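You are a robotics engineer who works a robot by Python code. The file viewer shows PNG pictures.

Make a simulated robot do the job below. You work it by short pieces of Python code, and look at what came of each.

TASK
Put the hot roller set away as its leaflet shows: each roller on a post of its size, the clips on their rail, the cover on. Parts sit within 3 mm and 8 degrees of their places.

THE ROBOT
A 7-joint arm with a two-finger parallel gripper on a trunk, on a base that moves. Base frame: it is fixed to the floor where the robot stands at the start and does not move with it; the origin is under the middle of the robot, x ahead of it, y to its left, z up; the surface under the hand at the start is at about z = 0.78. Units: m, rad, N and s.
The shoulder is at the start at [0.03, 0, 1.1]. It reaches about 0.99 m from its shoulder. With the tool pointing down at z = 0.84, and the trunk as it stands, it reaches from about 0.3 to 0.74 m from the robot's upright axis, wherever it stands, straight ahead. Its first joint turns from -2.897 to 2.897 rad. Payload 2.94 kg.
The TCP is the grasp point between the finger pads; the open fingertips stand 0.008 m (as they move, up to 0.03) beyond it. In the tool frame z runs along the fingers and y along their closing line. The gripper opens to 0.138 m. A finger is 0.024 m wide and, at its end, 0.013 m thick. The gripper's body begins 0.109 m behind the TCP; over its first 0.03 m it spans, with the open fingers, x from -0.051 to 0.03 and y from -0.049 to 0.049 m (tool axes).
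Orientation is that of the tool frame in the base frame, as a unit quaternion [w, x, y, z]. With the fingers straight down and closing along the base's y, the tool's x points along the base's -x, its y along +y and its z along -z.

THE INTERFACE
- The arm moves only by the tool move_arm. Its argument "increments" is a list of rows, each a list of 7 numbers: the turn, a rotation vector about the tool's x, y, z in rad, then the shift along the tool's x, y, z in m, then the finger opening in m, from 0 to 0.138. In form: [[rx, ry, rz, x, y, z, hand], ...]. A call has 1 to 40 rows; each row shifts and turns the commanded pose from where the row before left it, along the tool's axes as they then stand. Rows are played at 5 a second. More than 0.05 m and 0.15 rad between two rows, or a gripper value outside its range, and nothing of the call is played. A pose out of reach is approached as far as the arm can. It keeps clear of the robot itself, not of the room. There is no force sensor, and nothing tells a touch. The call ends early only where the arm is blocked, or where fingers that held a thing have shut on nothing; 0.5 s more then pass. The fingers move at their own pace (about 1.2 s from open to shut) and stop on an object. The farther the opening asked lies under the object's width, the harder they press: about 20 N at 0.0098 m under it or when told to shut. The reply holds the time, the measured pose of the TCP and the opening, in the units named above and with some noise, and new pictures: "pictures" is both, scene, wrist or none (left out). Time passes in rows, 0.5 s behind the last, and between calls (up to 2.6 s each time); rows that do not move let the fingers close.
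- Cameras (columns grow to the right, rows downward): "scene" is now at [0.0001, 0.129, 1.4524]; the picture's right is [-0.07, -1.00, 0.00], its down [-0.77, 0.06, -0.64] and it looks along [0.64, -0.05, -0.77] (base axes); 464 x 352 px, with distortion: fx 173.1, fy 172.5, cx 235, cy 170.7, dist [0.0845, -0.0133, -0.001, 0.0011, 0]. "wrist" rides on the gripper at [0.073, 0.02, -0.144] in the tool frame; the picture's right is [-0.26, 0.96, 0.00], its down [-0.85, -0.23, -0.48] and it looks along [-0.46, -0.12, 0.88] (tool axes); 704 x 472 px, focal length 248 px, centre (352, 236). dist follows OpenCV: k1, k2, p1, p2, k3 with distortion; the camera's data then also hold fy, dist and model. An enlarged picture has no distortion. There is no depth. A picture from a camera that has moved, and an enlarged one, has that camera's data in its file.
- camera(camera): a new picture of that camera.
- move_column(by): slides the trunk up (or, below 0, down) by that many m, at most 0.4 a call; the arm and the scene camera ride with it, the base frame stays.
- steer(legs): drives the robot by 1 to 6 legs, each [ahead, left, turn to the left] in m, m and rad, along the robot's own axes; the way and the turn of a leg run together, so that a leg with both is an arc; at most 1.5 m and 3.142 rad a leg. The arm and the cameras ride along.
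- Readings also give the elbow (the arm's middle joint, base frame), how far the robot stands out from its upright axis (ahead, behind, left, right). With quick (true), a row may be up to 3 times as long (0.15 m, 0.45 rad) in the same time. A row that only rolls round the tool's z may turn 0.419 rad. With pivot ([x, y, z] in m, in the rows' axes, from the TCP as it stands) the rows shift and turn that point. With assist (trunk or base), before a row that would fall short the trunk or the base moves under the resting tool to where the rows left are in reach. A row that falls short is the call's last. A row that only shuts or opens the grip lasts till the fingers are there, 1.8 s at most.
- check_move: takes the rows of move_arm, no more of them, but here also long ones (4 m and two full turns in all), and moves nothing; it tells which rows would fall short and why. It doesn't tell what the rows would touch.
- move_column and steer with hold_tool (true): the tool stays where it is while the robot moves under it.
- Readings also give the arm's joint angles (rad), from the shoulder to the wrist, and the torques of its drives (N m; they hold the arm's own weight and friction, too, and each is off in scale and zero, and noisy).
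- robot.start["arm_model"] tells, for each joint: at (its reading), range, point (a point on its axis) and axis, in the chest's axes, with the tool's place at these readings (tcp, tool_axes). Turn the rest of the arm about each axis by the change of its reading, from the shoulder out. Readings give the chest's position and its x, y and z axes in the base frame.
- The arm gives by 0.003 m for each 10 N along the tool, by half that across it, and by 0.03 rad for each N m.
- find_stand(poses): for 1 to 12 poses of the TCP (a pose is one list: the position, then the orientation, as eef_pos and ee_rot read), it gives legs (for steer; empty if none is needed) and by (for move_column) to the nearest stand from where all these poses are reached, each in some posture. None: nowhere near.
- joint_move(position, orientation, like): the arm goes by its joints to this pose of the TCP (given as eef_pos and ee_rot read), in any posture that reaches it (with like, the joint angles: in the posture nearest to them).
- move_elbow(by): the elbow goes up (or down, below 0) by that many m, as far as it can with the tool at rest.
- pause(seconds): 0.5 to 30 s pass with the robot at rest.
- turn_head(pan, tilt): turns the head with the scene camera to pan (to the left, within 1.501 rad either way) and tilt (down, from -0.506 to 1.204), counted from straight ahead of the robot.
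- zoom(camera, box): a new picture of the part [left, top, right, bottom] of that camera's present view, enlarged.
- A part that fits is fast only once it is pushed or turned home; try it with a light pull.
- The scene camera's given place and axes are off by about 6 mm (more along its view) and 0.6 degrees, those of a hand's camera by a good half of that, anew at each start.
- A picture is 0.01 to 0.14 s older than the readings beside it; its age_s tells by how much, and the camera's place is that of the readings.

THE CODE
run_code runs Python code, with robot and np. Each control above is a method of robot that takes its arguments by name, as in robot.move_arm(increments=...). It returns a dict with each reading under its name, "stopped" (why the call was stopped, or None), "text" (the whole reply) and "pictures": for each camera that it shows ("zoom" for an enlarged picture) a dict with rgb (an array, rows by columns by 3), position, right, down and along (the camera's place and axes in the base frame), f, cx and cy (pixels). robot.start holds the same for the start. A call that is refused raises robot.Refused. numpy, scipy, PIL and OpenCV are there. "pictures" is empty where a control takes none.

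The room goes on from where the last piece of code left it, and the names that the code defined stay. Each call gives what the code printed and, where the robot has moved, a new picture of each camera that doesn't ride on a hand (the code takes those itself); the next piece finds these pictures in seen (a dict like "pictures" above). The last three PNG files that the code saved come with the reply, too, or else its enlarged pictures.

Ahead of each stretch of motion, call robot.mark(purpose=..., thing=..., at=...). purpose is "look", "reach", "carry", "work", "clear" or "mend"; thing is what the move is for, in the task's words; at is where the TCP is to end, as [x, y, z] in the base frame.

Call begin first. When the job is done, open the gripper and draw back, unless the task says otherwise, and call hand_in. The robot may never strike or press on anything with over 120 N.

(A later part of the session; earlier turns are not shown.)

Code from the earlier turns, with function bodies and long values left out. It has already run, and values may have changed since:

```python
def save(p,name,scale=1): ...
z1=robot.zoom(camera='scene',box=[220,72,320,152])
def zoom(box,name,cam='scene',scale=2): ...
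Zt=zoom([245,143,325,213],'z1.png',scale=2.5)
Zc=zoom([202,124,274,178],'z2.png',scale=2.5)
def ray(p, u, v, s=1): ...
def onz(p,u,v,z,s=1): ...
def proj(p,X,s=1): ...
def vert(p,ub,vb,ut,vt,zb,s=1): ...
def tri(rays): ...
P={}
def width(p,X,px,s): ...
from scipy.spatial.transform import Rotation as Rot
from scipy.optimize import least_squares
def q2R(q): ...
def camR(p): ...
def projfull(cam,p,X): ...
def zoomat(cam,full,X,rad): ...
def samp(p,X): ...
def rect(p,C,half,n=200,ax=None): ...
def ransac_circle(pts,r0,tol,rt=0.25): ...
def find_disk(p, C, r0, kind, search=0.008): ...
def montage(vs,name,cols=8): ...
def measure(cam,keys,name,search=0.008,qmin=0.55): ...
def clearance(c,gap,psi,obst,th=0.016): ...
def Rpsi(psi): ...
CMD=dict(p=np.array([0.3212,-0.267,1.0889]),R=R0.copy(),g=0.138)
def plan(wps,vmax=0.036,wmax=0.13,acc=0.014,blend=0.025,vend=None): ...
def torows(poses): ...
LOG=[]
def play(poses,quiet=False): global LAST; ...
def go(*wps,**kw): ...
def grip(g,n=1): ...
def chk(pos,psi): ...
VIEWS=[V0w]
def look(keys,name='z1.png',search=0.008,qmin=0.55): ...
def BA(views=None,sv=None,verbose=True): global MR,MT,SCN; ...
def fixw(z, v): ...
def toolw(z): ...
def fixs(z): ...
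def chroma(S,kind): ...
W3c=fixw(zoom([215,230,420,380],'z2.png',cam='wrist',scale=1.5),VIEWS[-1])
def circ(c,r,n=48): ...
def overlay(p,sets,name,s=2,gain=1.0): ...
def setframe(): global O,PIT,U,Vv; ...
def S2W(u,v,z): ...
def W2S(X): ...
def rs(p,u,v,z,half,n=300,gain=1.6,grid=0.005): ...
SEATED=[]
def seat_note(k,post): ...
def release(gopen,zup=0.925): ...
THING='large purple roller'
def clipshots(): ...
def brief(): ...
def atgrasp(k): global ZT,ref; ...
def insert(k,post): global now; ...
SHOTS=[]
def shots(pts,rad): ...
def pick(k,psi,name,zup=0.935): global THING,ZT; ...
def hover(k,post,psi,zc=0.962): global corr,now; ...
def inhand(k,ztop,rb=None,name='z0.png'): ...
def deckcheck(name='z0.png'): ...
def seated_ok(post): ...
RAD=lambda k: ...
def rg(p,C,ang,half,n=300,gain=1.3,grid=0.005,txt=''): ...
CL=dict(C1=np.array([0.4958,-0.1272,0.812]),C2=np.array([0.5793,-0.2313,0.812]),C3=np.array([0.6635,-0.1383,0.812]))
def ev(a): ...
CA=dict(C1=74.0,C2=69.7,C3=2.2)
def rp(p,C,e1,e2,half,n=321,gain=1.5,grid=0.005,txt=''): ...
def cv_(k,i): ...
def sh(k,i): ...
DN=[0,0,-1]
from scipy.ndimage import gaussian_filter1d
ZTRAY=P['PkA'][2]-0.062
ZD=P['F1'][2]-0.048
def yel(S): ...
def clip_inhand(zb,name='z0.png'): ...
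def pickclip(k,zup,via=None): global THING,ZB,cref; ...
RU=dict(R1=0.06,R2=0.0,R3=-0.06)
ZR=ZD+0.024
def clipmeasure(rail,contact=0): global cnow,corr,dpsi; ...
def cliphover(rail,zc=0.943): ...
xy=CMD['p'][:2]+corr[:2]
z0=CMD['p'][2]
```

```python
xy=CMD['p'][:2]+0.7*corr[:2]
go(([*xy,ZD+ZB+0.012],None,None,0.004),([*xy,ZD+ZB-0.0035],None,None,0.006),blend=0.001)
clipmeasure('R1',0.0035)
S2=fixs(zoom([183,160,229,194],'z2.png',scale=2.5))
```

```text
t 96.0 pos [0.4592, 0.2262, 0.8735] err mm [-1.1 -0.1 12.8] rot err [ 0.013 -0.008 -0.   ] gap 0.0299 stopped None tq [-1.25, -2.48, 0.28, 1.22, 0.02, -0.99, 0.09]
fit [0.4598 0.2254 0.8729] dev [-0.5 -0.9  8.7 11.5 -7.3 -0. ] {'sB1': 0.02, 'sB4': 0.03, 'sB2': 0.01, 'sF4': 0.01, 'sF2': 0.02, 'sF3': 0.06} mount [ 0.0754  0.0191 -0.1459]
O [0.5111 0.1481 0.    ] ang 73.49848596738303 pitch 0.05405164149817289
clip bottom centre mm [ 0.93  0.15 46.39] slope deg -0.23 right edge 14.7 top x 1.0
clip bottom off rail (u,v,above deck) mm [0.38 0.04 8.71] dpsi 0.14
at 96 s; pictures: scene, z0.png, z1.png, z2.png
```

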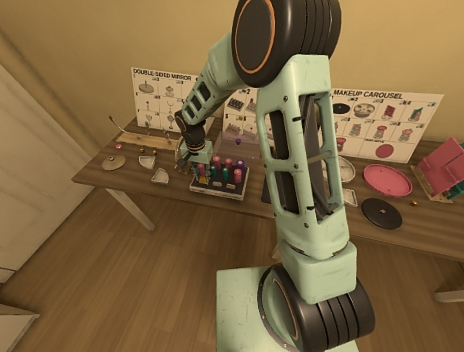

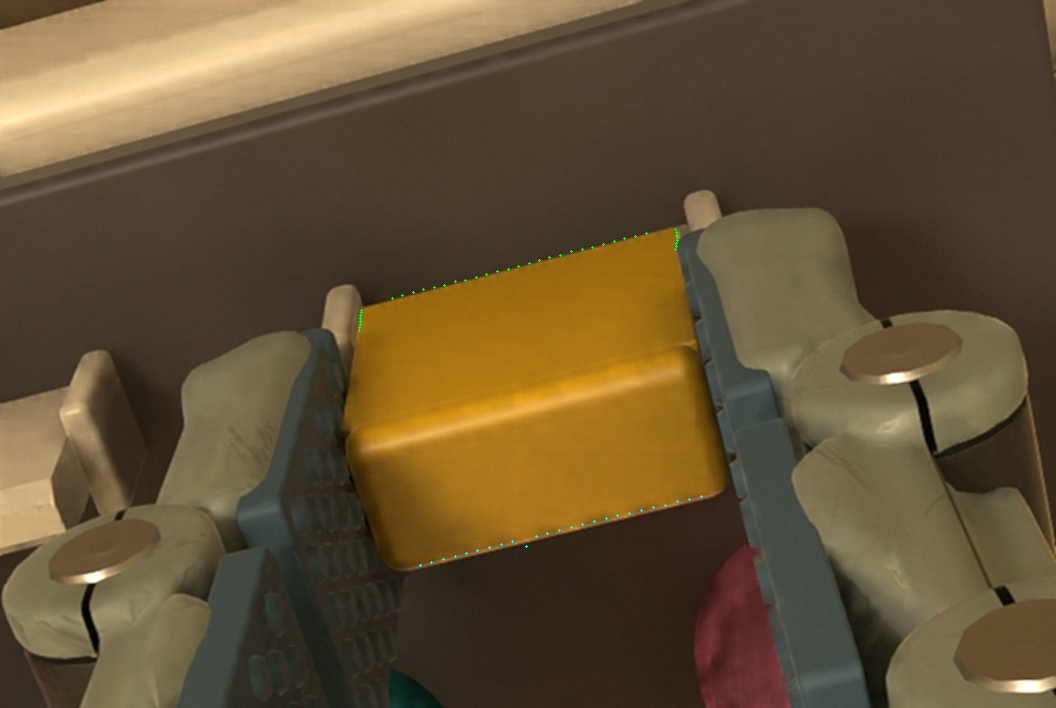

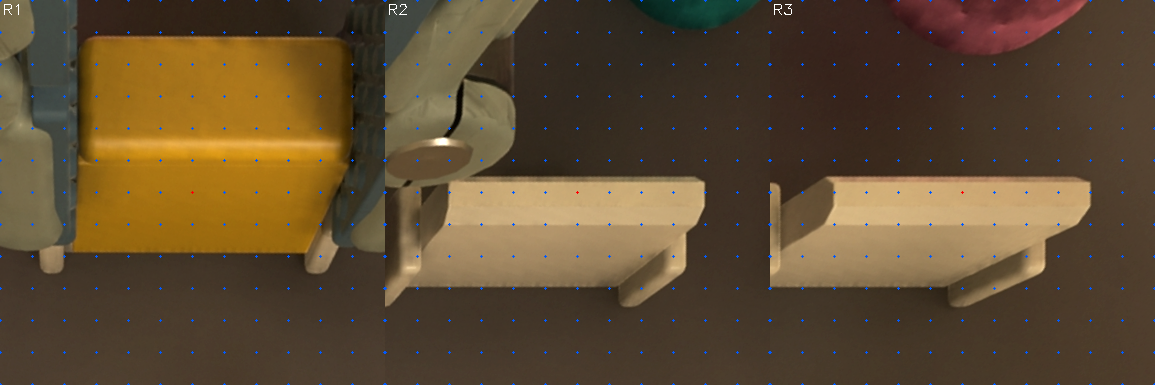

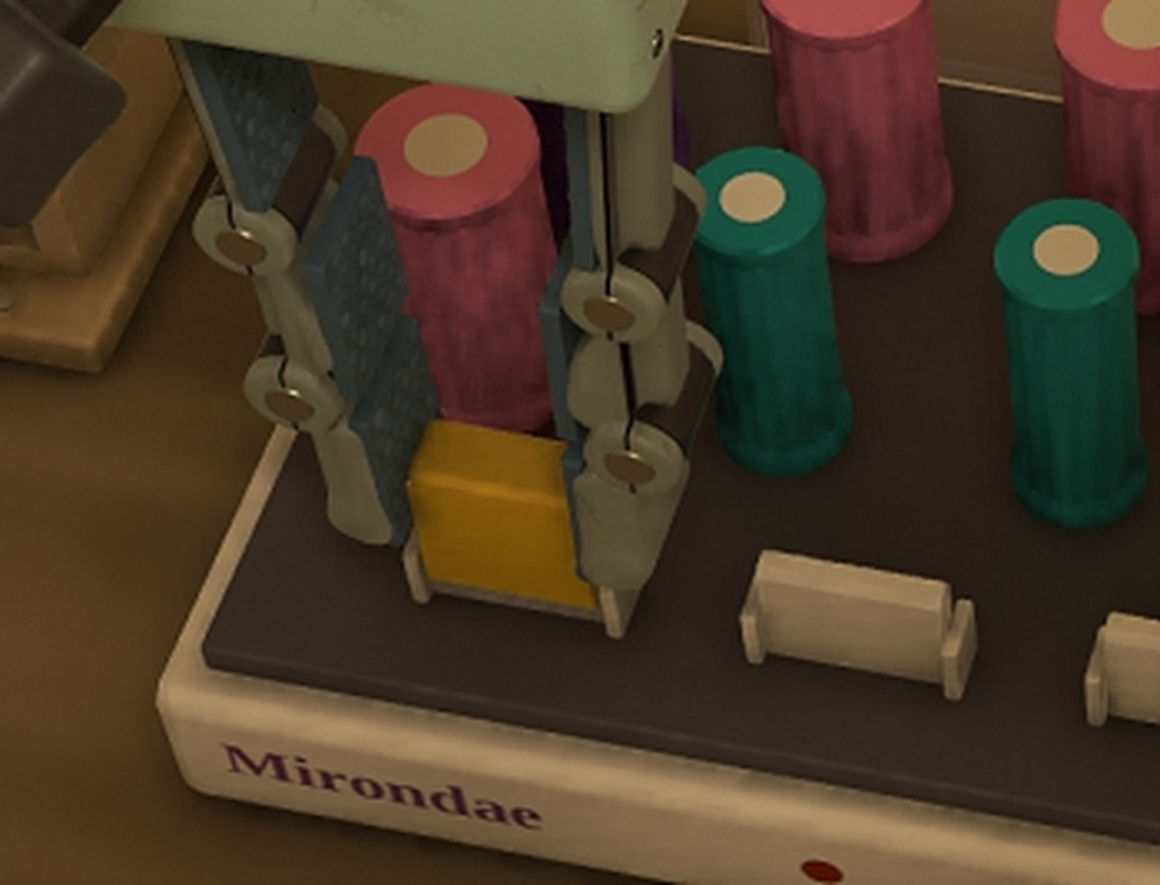

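```python
VIEWS.pop()
p=CMD['p'].copy()
robot.mark(purpose='clear',thing='clip',at=[float(p[0]),float(p[1]),0.8735])
play(plan([([p[0],p[1],0.8735],None,None,0.007)])+[(np.array([p[0],p[1],0.8735]),CMD['R'],0.040)])
look(SEATED,search=0.004,qmin=0.6);BA(verbose=False);brief();setframe()
def clipbox(u,zb):
    t=np.linspace(-1,1,15);o=np.ones(15)
    return np.vstack([S2W(u+0.015*t,(-.072-.0065)*o,zb*o),S2W(u+0.013*t,(-.072+.006)*o,(zb+.0287)*o)])
def seatcheck(rail):
    v=VIEWS[-1];z=fixw(zoomat('wrist',v['full'],S2W(RU[rail],-.072,.835),0.025),v);overlay(z,[(clipbox(RU[rail],ZD),(0,255,0))],'z0.png',1.5,1.3)
seatcheck('R1')
S2=fixs(zoom([183,160,229,194],'z2.png',scale=2.5))
```

```text
t 97.3 pos [0.459, 0.2265, 0.8737] err mm [-1.3  0.2  0.2] rot err [ 0.004 -0.003  0.001] gap 0.0399 stopped None tq [-0.59, -12.5, 2.18, -6.36, -0.02, 0.1, 0.04]
fit [0.4594 0.2257 0.8734] dev [-0.9 -0.7 -0.1  2.1 -2.5  0.2] {'sB1': 0.04, 'sB4': 0.04, 'sB2': 0.01, 'sF1': 0.01, 'sF4': 0.02, 'sF2': 0.05, 'sF3': 0.03} mount [ 0.0755  0.0192 -0.1458]
O [0.5112 0.1481 0.    ] ang 73.49352378206237 pitch 0.05405179504329424
at 97 s; pictures: scene, w.png, z0.png, z2.png
```

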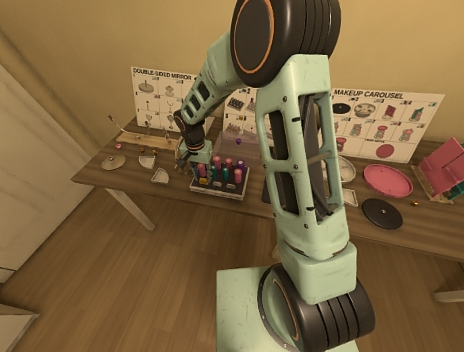

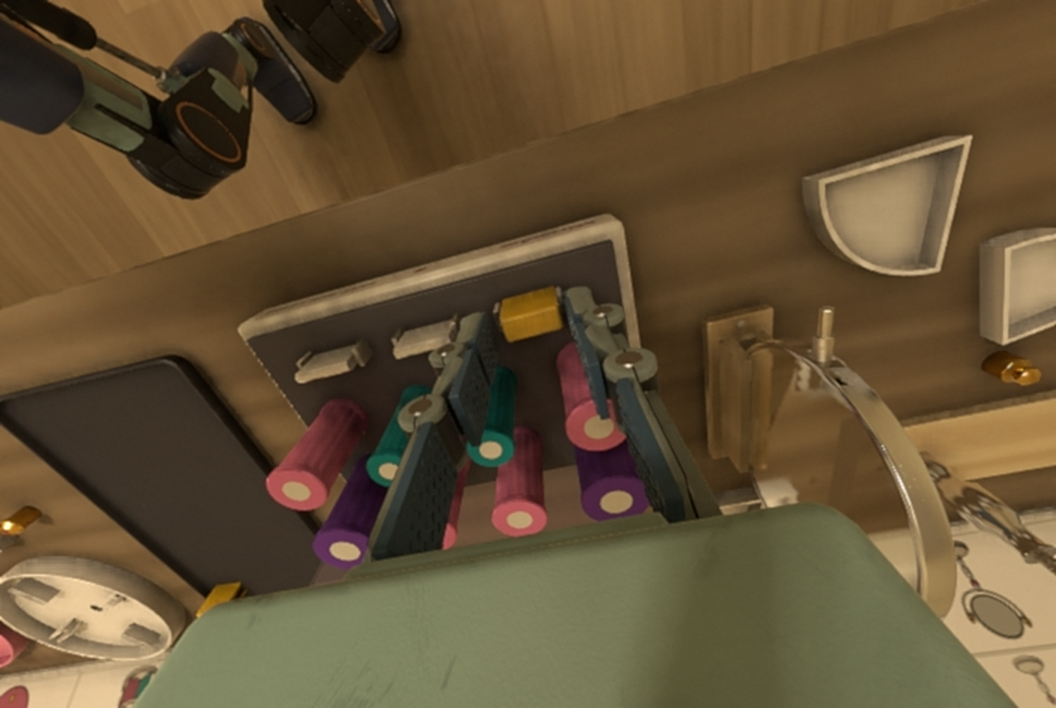

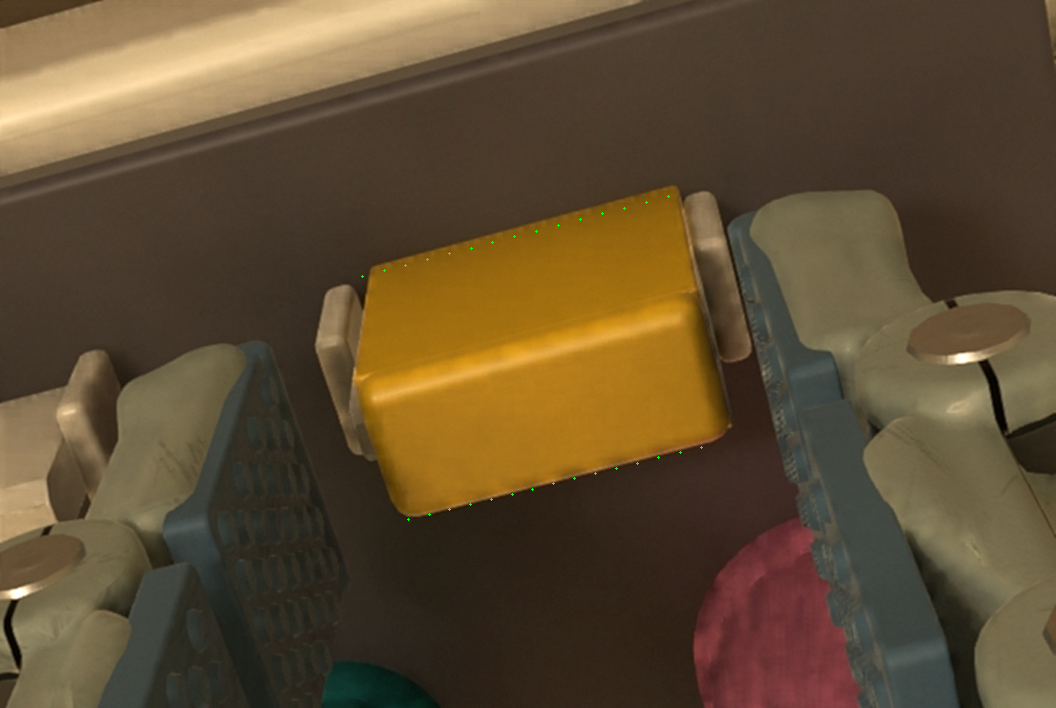

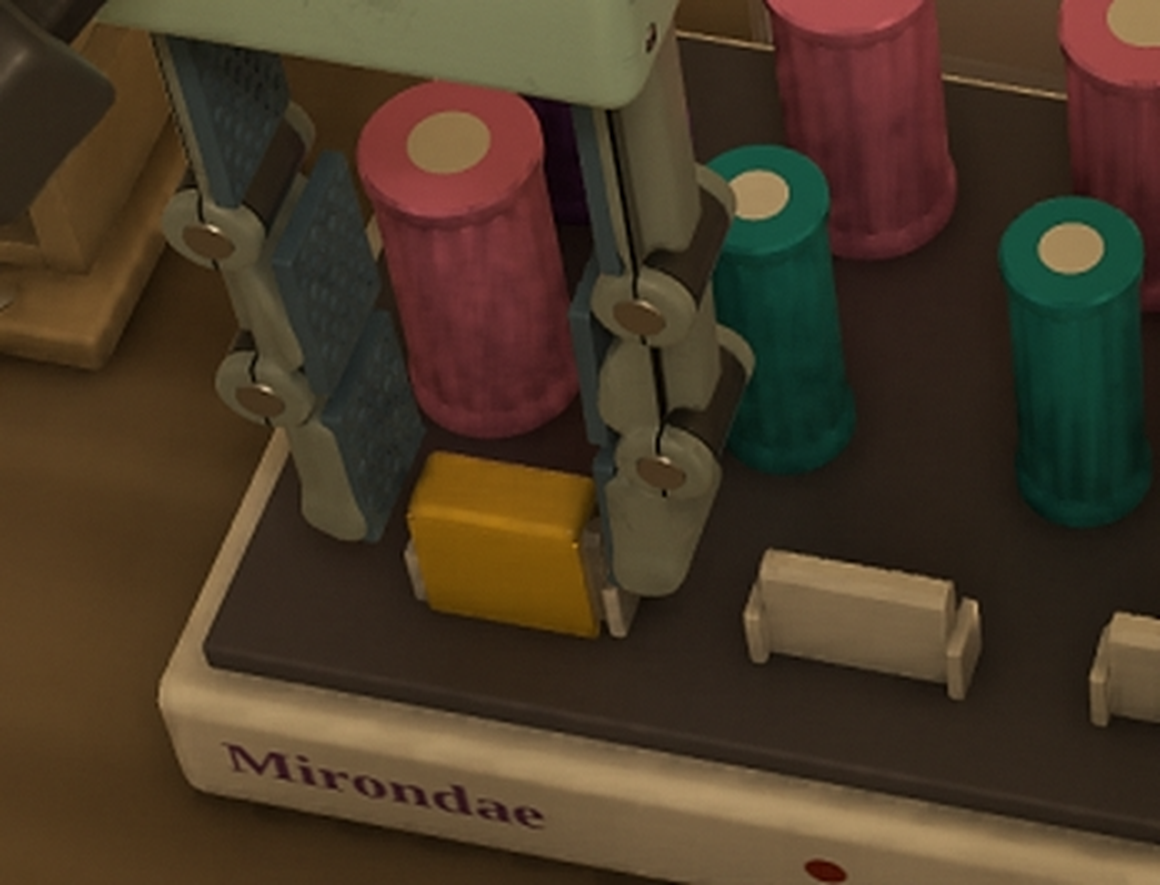

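```python
Zt_=fixs(Zt);Zc_=fixs(Zc);Z1=fixs(z1['pictures']['zoom'])
print('makeup leaflet BL',onz(Zt_,928,110,0.78,2.5),W2S(onz(Zt_,928,110,0.78,2.5)))
BRl=onz(Zt_,738,84,0.78,2.5);BLl=onz(Zc_,325,238,0.78,2.5);print('leaflet bottom',BRl,BLl,W2S(BRl),W2S(BLl))
for B,uv in ((BRl,(423,68)),(BLl,(41,29))):
    o,d=ray(Z1,*uv);X=o+d*((B-o)@U)/(d@U);print('top',X,W2S(X))
print('top left by two views',W2S(tri([ray(Z1,41,29),ray(fixs(robot.start['pictures']['scene']) if False else Z1,41,29)])[0]) if False else '')
for k in CL: print(k,CL[k],W2S(CL[k]))
print('knob dot on leaflet',[ (W2S(X),e) for X,e in [tri([ray(Z1,318,282),ray(fixw(VIEWS[6]['full'],VIEWS[6]),705,406,1.5),ray(fixw(VIEWS[5]['full'],VIEWS[5]),798,471,1.5)])]])
```

```text
makeup leaflet BL [ 0.6512 -0.3409  0.78  ] [-0.4291  0.2732  0.78  ]
leaflet bottom [ 0.6728 -0.2643  0.78  ] [0.7953 0.1392 0.78  ] [-0.3495  0.2722  0.78  ] [0.0721 0.275  0.78  ]
top [ 0.817  -0.307   1.0416] [-0.3495  0.4226  1.0416]
top [0.9433 0.0953 1.039 ] [0.0721 0.4294 1.039 ]
top left by two views 
C1 [ 0.496  -0.1266  0.81  ] [-0.2678  0.0635  0.81  ]
C2 [ 0.5795 -0.2308  0.81  ] [-0.344   0.1732  0.81  ]
C3 [ 0.6647 -0.1383  0.81  ] [-0.231   0.2286  0.81  ]
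knob dot on leaflet [(array([-0.2897,  0.2996,  0.839 ]), [0.00025691826464471887, 0.00036455293995802605, 0.0001497435345969362])]
at 97 s; pictures: none, as the robot has not moved
```

```python
def pickclip(k,zup,zg=0.8325):
    global THING,ZB,cref
    THING='clip';p=CMD['p'].copy();t=CL[k]+[-0.0003,0.0002,0];psi=CA[k]-90
    robot.mark(purpose='reach',thing='clip',at=[float(t[0]),float(t[1]),zg])
    go(([p[0],p[1],zup],None,None,0.025),([t[0],t[1],0.915],psi,0.042),([t[0],t[1],zg],None,None,0.02),blend=0.03)
    r=grip(0.019);ZB=(r['eef_pos'][2]+LOG[-2][1]['eef_pos'][2]+zg-0.0005)/3-ZTRAY
    cref=clip_inhand(ZB)
    assert 0.027<r['finger_gap']<0.032 and abs(cref[0][0])<0.003 and abs(cref[1])<0.06
pickclip('C2',0.938)
cliphover('R2',0.945)
```

```text
t 101.8 pos [0.5798, -0.2306, 0.833] err mm [0.6 0.  0.5] rot err [0.    0.002 0.005] gap 0.0426 stopped None tq [-0.33, -16.2, 1.72, -6.61, -0.06, -0.04, 0.07]
t 102.3 pos [0.5797, -0.2306, 0.8329] err mm [0.5 0.  0.4] rot err [0.    0.002 0.005] gap 0.0303 stopped None tq [-0.46, -15.82, 2.0, -6.98, 0.02, 0.07, 0.01]
clip bottom centre mm [ 0.76 -0.05 50.52] slope deg -0.06 right edge 15.05 top x 0.3
t 106.5 pos [0.4415, 0.1675, 0.8973] err mm [-1.4 -0.9 -1.1] rot err [ 0.002  0.002 -0.004] gap 0.0303 stopped None tq [-0.71, -11.02, 1.75, -6.26, -0.03, 0.13, 0.03]
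fit [0.4413 0.1685 0.8973] dev [-1.6  0.1 -1.1  3.   1.2 -4.3] {'sB1': 0.01, 'sB2': 0.02, 'sB3': 0.02, 'sF1': 0.02, 'sF4': 0.02, 'sF3': 0.04} mount [ 0.0755  0.0194 -0.1458]
O [0.5113 0.1483 0.    ] ang 73.48866486918931 pitch 0.05405007985539085
clip bottom centre mm [ 0.53  0.4  50.52] slope deg -0.28 right edge 15.2 top x 0.9
clip bottom off rail (u,v,above deck) mm [ 0.02 -1.55 28.95] dpsi 0.46
at 107 s; pictures: scene, w.png, z0.png, z1.png
```

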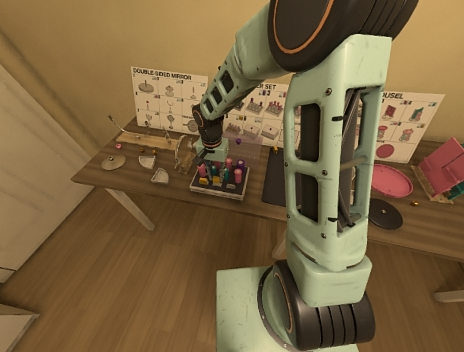

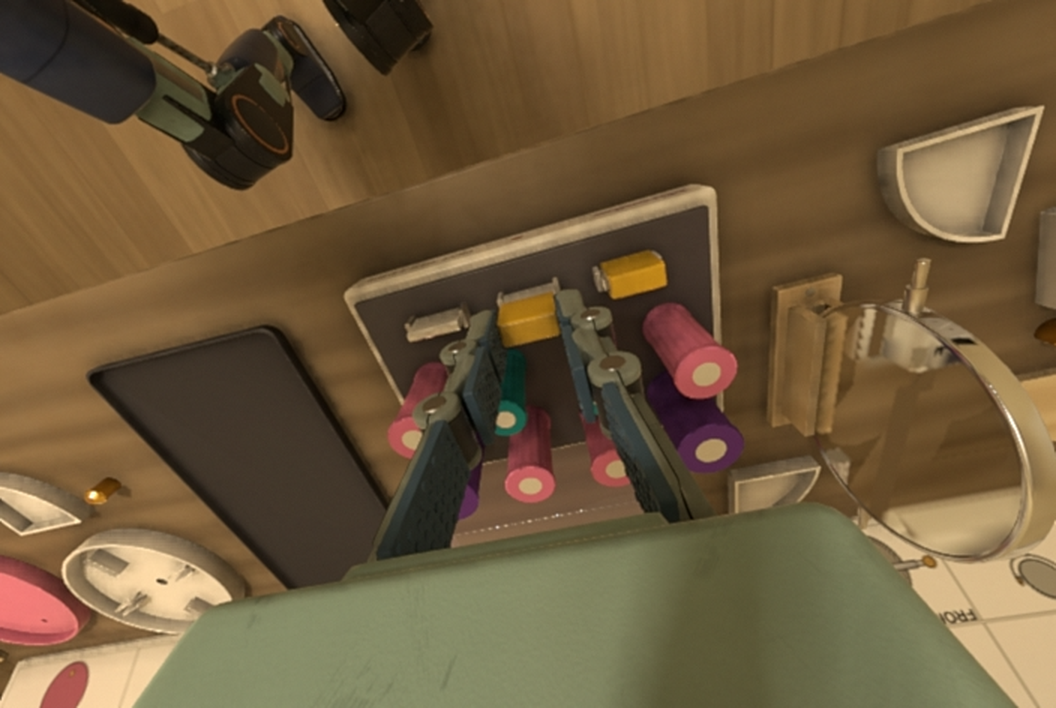

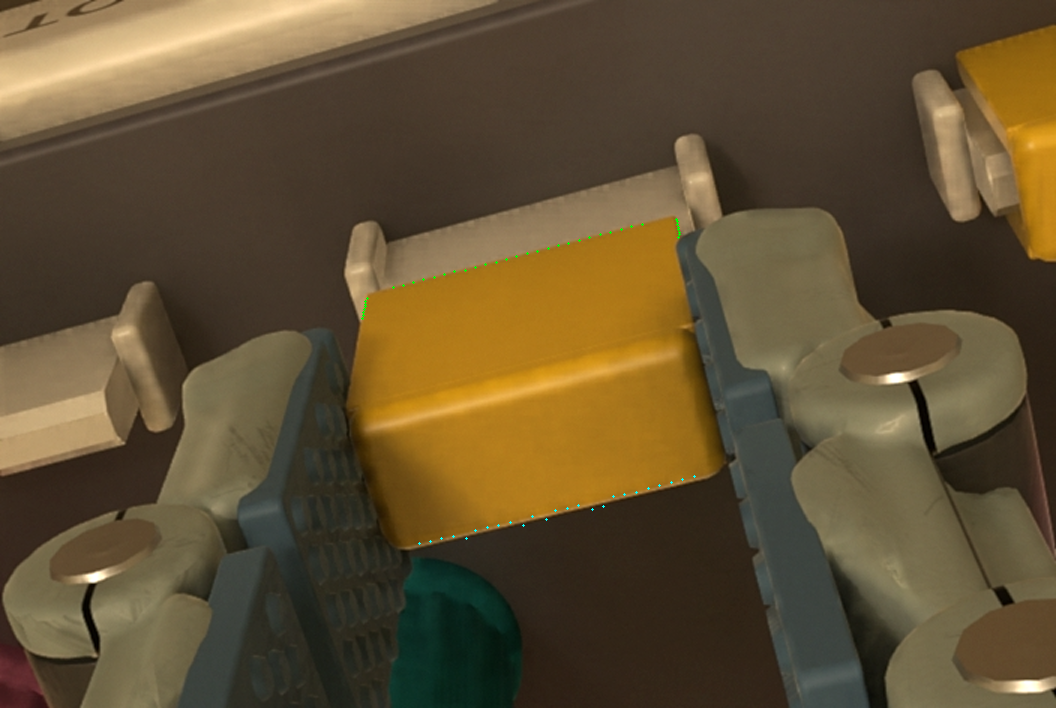

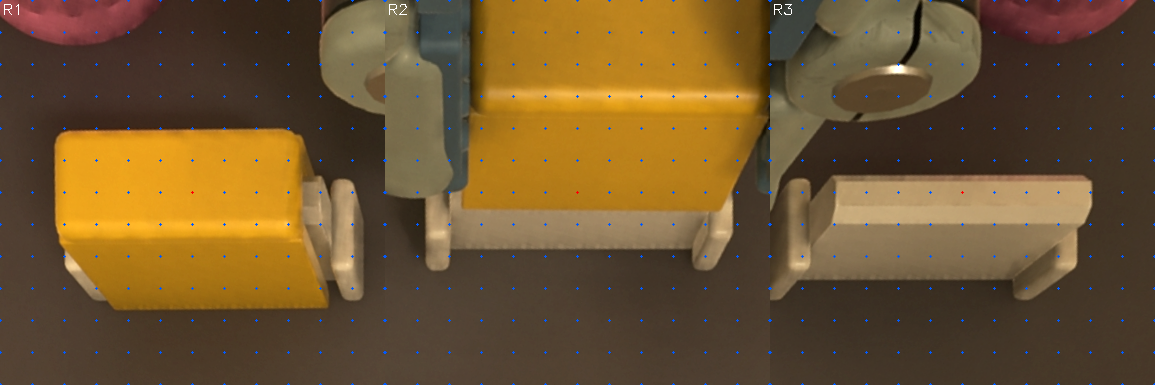

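```python
def clipdown(rail,f=0.85):
    xy=CMD['p'][:2]+f*corr[:2];z0=CMD['p'][2];R=Rot.from_euler('z',dpsi*0.7,degrees=True).as_matrix()@CMD['R']
    r=go(([*xy,z0-0.003],R,None,0.004),([*xy,0.8735],None,None,0.005),blend=0.001)
    c=clip_inhand(ZB)
    assert r['eef_pos'][2]<0.8755 and abs(c[0][0]-cnow[0][0])<0.001
    robot.mark(purpose='clear',thing='clip',at=[float(xy[0]),float(xy[1]),0.93])
    grip(0.040)
    look(SEATED,search=0.004,qmin=0.6);BA(verbose=False);brief();setframe();seatcheck(rail)
clipdown('R2')
S2=fixs(zoom([190,160,246,200],'z2.png',scale=2.5))
```

```text
t 108.0 pos [0.442, 0.1671, 0.8741] err mm [-2.1 -0.9  0.6] rot err [ 0.002 -0.002 -0.002] gap 0.0303 stopped None tq [-0.03, -11.78, 1.61, -6.31, -0.19, -0.14, 0.01]
clip bottom centre mm [ 0.84  0.55 50.52] slope deg -0.44 right edge 15.15 top x 0.9
t 108.5 pos [0.4422, 0.167, 0.874] err mm [-1.9 -1.   0.5] rot err [-0.005  0.005 -0.002] gap 0.0393 stopped None tq [-0.84, -11.36, 1.65, -5.51, -0.08, 0.08, 0.06]
fit [0.4431 0.1676 0.8736] dev [-1.  -0.5  0.1 -4.1  3.4 -1.2] {'sB1': 0.02, 'sB2': 0.02, 'sB3': 0.02, 'sF1': 0.02, 'sF3': 0.03} mount [ 0.0755  0.0194 -0.1458]
O [0.5113 0.1483 0.    ] ang 73.48873923934326 pitch 0.054049950391155316
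at 109 s; pictures: scene, w.png, z0.png, z2.png
```

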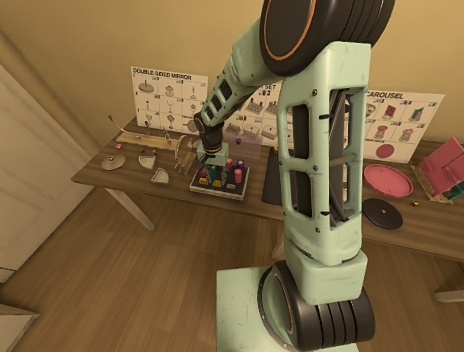

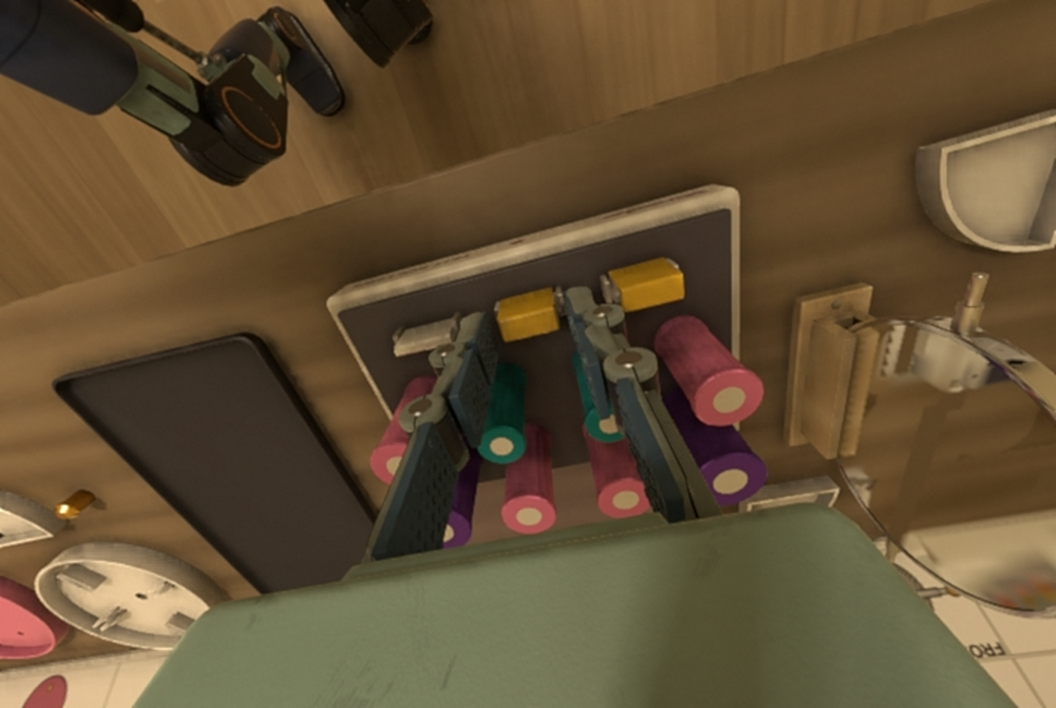

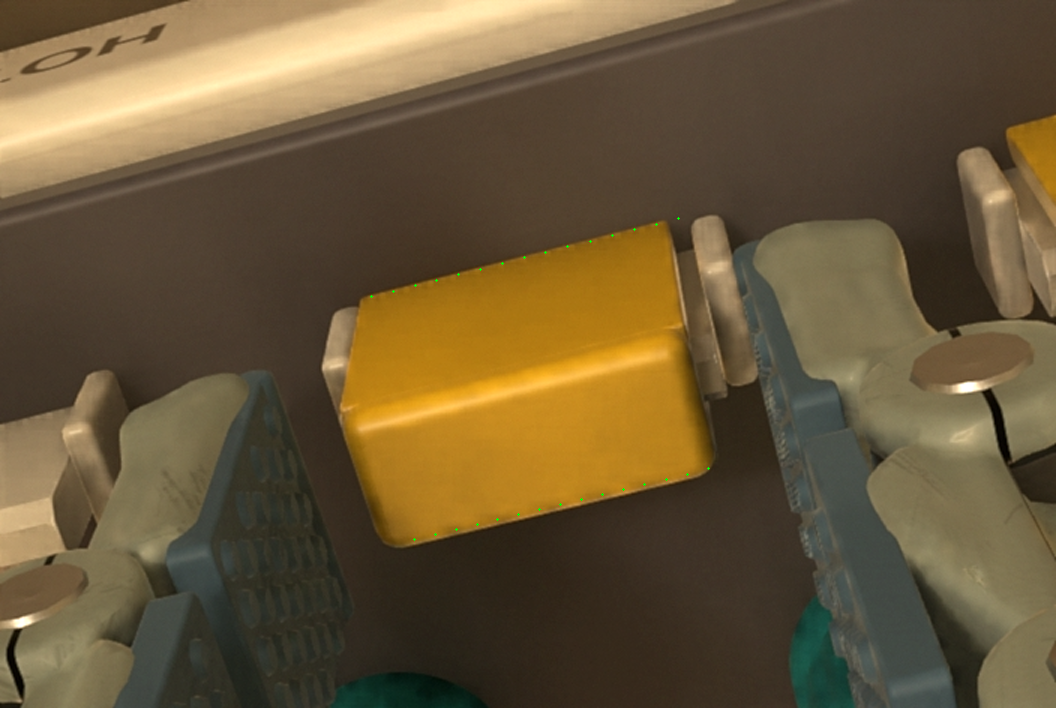

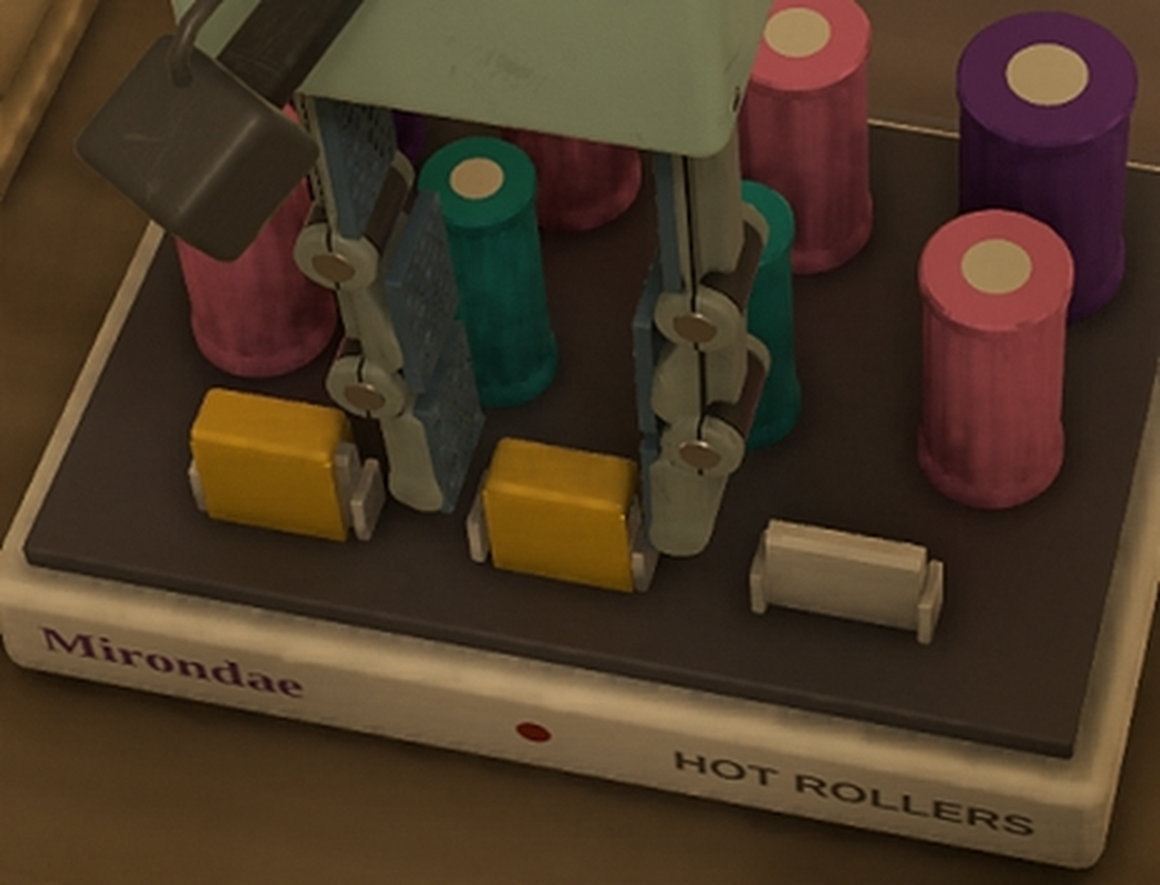

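```python
pickclip('C3',0.938)
cliphover('R3',0.947)
```

```text
t 112.6 pos [0.6643, -0.1398, 0.8326] err mm [-0.1 -1.7  0.1] rot err [-0.001  0.001 -0.004] gap 0.0422 stopped None tq [-0.26, -17.66, 0.04, -7.85, -0.01, -0.05, -0.01]
t 113.1 pos [0.6646, -0.1399, 0.8329] err mm [ 0.2 -1.8  0.4] rot err [-0.001  0.001 -0.004] gap 0.0299 stopped None tq [-0.46, -16.97, 0.12, -8.14, 0.0, 0.05, 0.01]
clip bottom centre mm [ 0.76  0.5  50.39] slope deg 0.39 right edge 15.4 top x 0.8
t 116.9 pos [0.4248, 0.1102, 0.8971] err mm [-1.  -0.3 -1.1] rot err [-0.    -0.002 -0.   ] gap 0.0299 stopped None tq [-0.51, -9.93, 1.14, -5.51, -0.08, -0.04, 0.06]
fit [0.425  0.1113 0.8971] dev [-0.8  0.8 -1.1  0.1 -1.2  0.9] {'sB1': 0.02, 'sB4': 0.02, 'sB2': 0.02, 'sF1': 0.01, 'sF4': 0.0, 'sF2': 0.01} mount [ 0.0754  0.0195 -0.1458]
O [0.5115 0.1483 0.    ] ang 73.4879845514405 pitch 0.054048219533987335
clip bottom centre mm [ 0.4   0.5  50.39] slope deg 0.02 right edge 15.3 top x 0.7
clip bottom off rail (u,v,above deck) mm [ 0.5  -0.75 28.87] dpsi 0.32
at 117 s; pictures: scene, w.png, z0.png, z1.png
```

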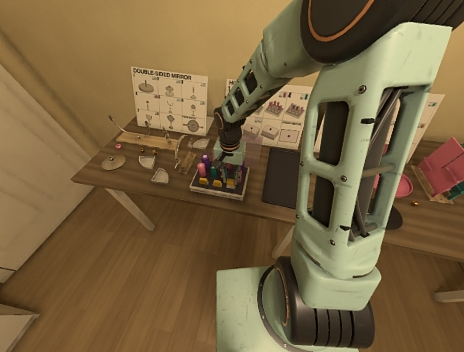

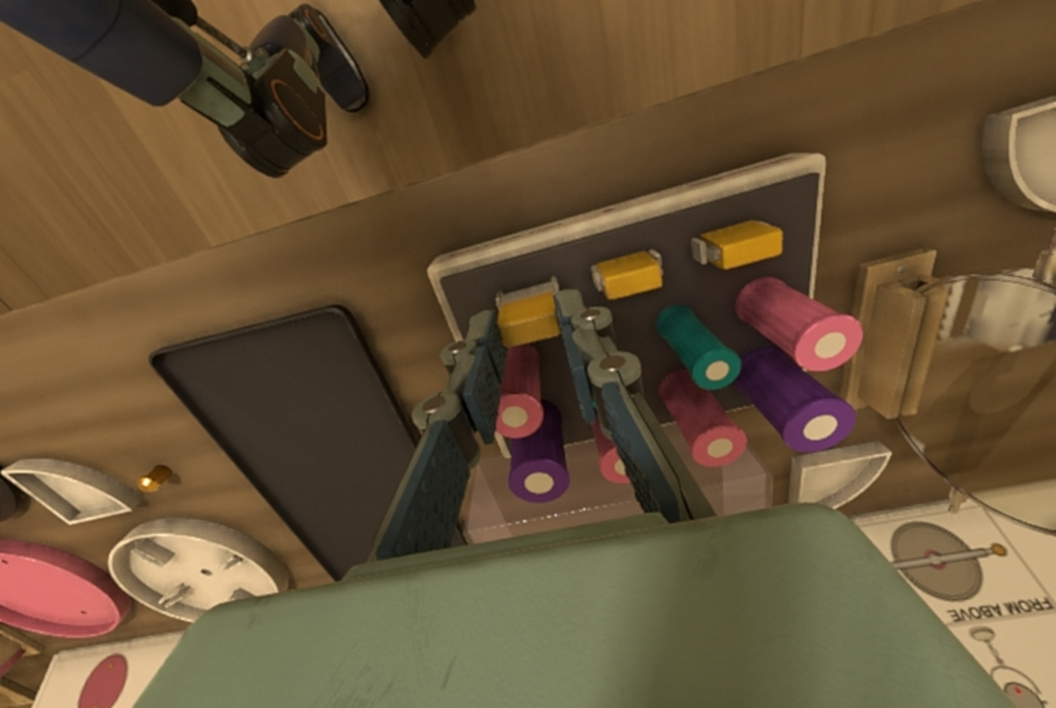

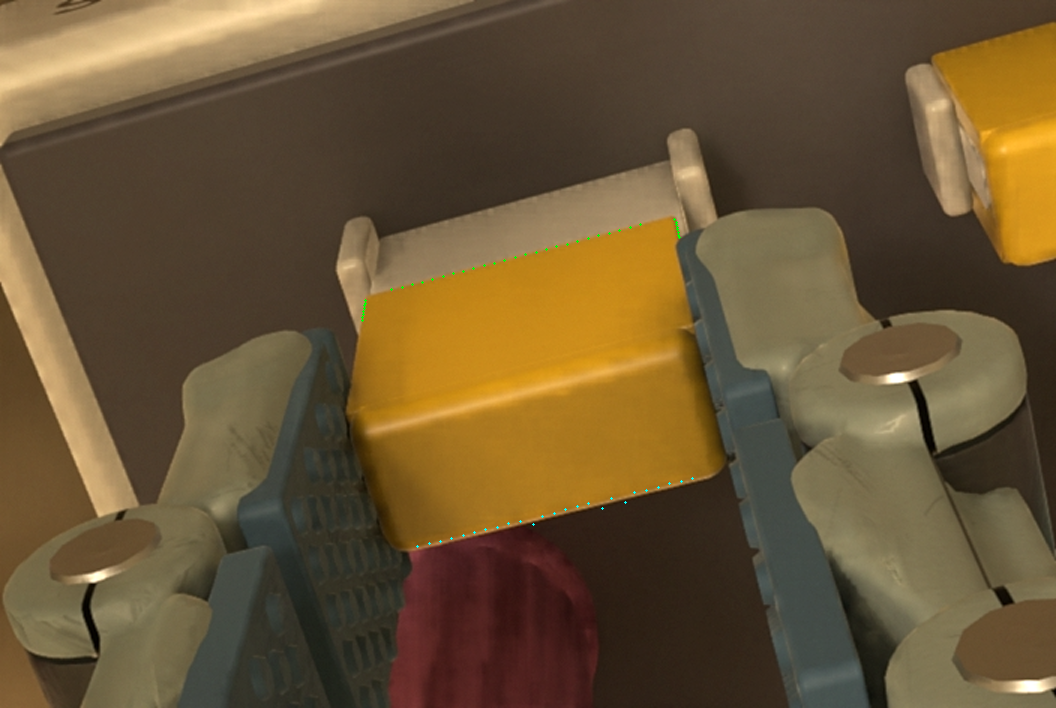

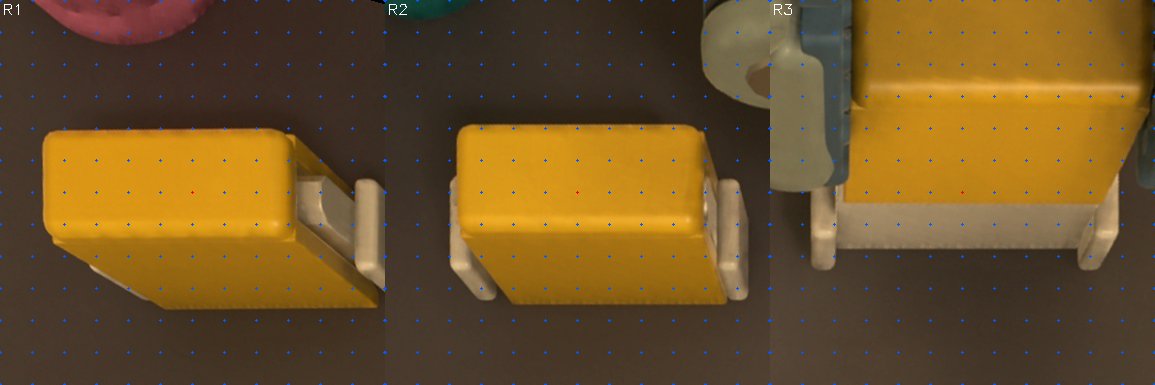

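```python
corr=-0.0002*U+0.0008*Vv
clipdown('R3',1.0)
ims=[]
for k,(u,v) in (('cFR',(-0.157,0.093)),('cFL',(0.073,0.093))):
    for n,z,i in SHOTS:
        if n==k: ims.append(rg(fixw(z,VIEWS[i]),S2W(u,v,0.855),73.49,0.03,241,gain=1.6,grid=0.01,txt=f'{k} v{i}'))
montage(ims,'m1.png',6)
ims=[rg(fixw(z,VIEWS[i]),S2W(-0.042,0.173,0.882),73.49,0.03,241,gain=1.6,grid=0.01,txt=f'{n} v{i}') for n,z,i in SHOTS if n=='knob']+[rg(p,S2W(-0.042,0.173,0.882),73.49,0.03,241,gain=1.6,grid=0.01) for p in (fixs(Zc),fixw(W3c,VIEWS[3]))]
montage(ims,'m2.png',5)
```

```text
t 118.4 pos [0.4259, 0.1093, 0.8732] err mm [-0.6 -0.8 -0.3] rot err [ 0.004  0.001 -0.002] gap 0.0299 stopped None tq [0.12, -9.53, 0.11, -5.65, -0.36, -0.77, 0.02]
clip bottom centre mm [ 0.74  0.7  50.39] slope deg 0.09 right edge 15.2 top x 0.7
t 119.0 pos [0.4264, 0.1094, 0.8727] err mm [-0.1 -0.7 -0.8] rot err [ 0.006 -0.001 -0.002] gap 0.0395 stopped None tq [-0.69, -10.67, 1.35, -4.7, -0.07, -0.04, 0.06]
fit [0.4268 0.1093 0.8724] dev [ 0.3 -0.8 -1.1  3.9  0.8 -1.6] {'sB1': 0.03, 'sB4': 0.0, 'sB2': 0.02, 'sB3': 0.02, 'sF1': 0.02, 'sF4': 0.03, 'sF2': 0.02} mount [ 0.0754  0.0195 -0.1458]
O [0.5114 0.1482 0.    ] ang 73.48820799947856 pitch 0.05404773849178289
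at 119 s; pictures: scene, z0.png, m1.png, m2.png
```

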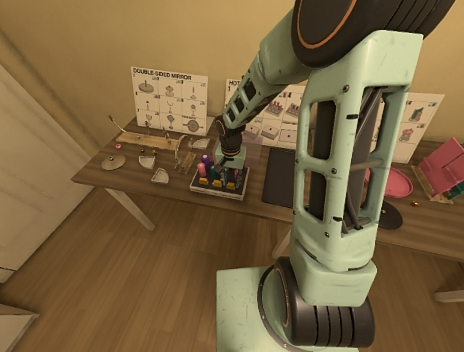

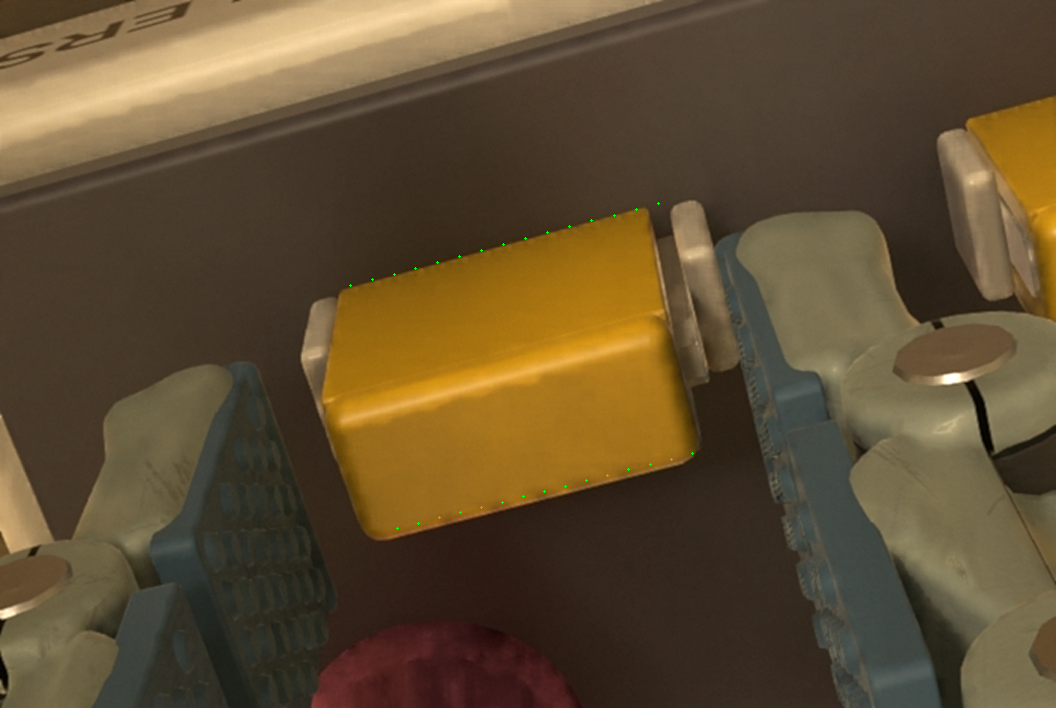

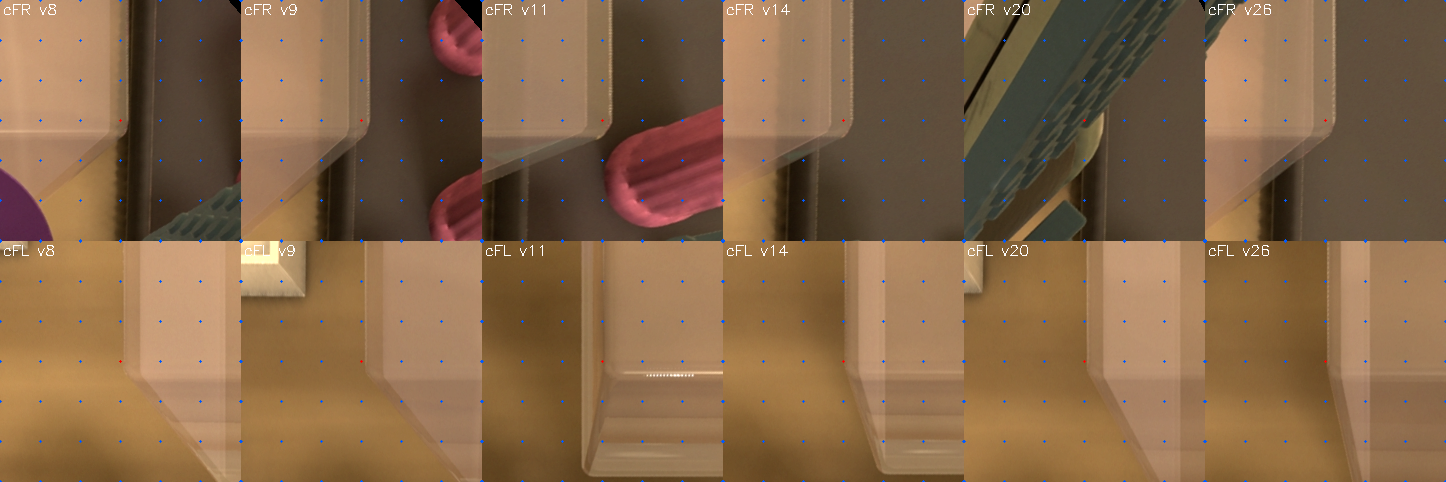

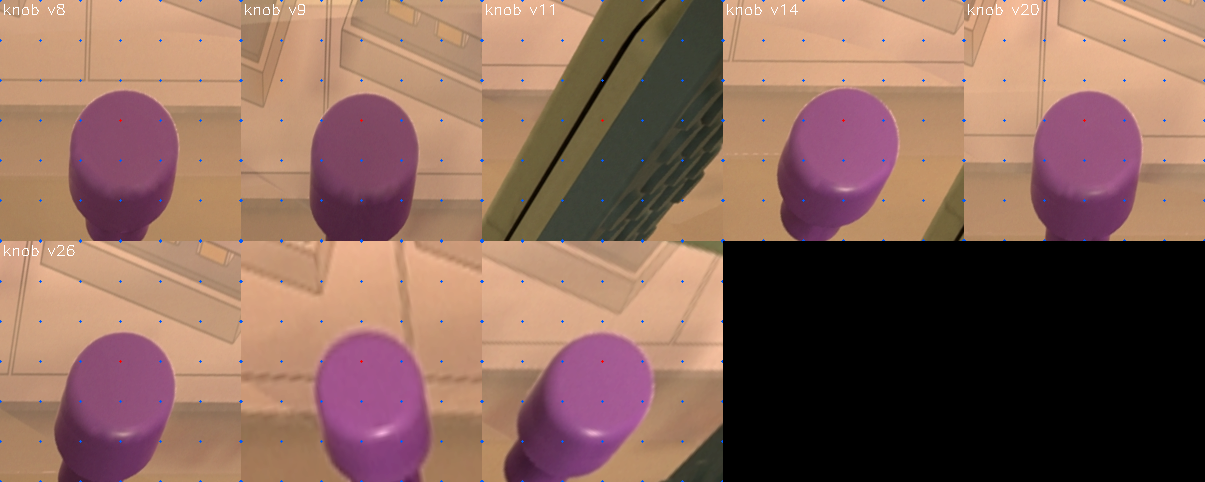

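```python
KN=S2W(-0.0435,0.1697,0.879)
ims=[rg(fixw(z,VIEWS[i]),KN,73.49,0.02,241,gain=1.6,grid=0.0065,txt=f'{n} v{i}') for n,z,i in SHOTS if n=='knob' and i!=11]+[rg(p,KN,73.49,0.02,241,gain=1.6,grid=0.0065) for p in (fixs(Zc),fixw(W3c,VIEWS[3]))]
ims+=[rp(sh('knob',20),KN-[0,0,.012],-U,DN,0.03,241,grid=0.006)]
montage(ims,'m2.png',4)
ims=[]
for k,i,(u,v,z) in (('cFL',11,(0.072,0.0892,.78)),('cFL',14,(0.072,0.0892,.78)),('cFL',8,(0.072,0.0892,.78)),('cFR',8,(-0.159,0.0892,.78)),('cBL',8,(0.072,0.2502,.855)),('cBL',20,(0.072,0.2502,.855)),('cBL',14,(0.072,0.2502,.855)),('cBL',26,(0.072,0.2502,.855))):
    ims.append(rg(sh(k,i),S2W(u,v,z),73.49,0.0125,301,gain=1.8,txt=f'{k} v{i} {z}'))
montage(ims,'m1.png',4)
print(KN,chk(KN+[0,0,0.011],-16.5),chk(KN+[0,0,0.13],-16.5))
```

```text
[0.6618 0.0583 0.879 ] every row is in reach every row is in reach
at 119 s; pictures: scene, m2.png, m1.png
```

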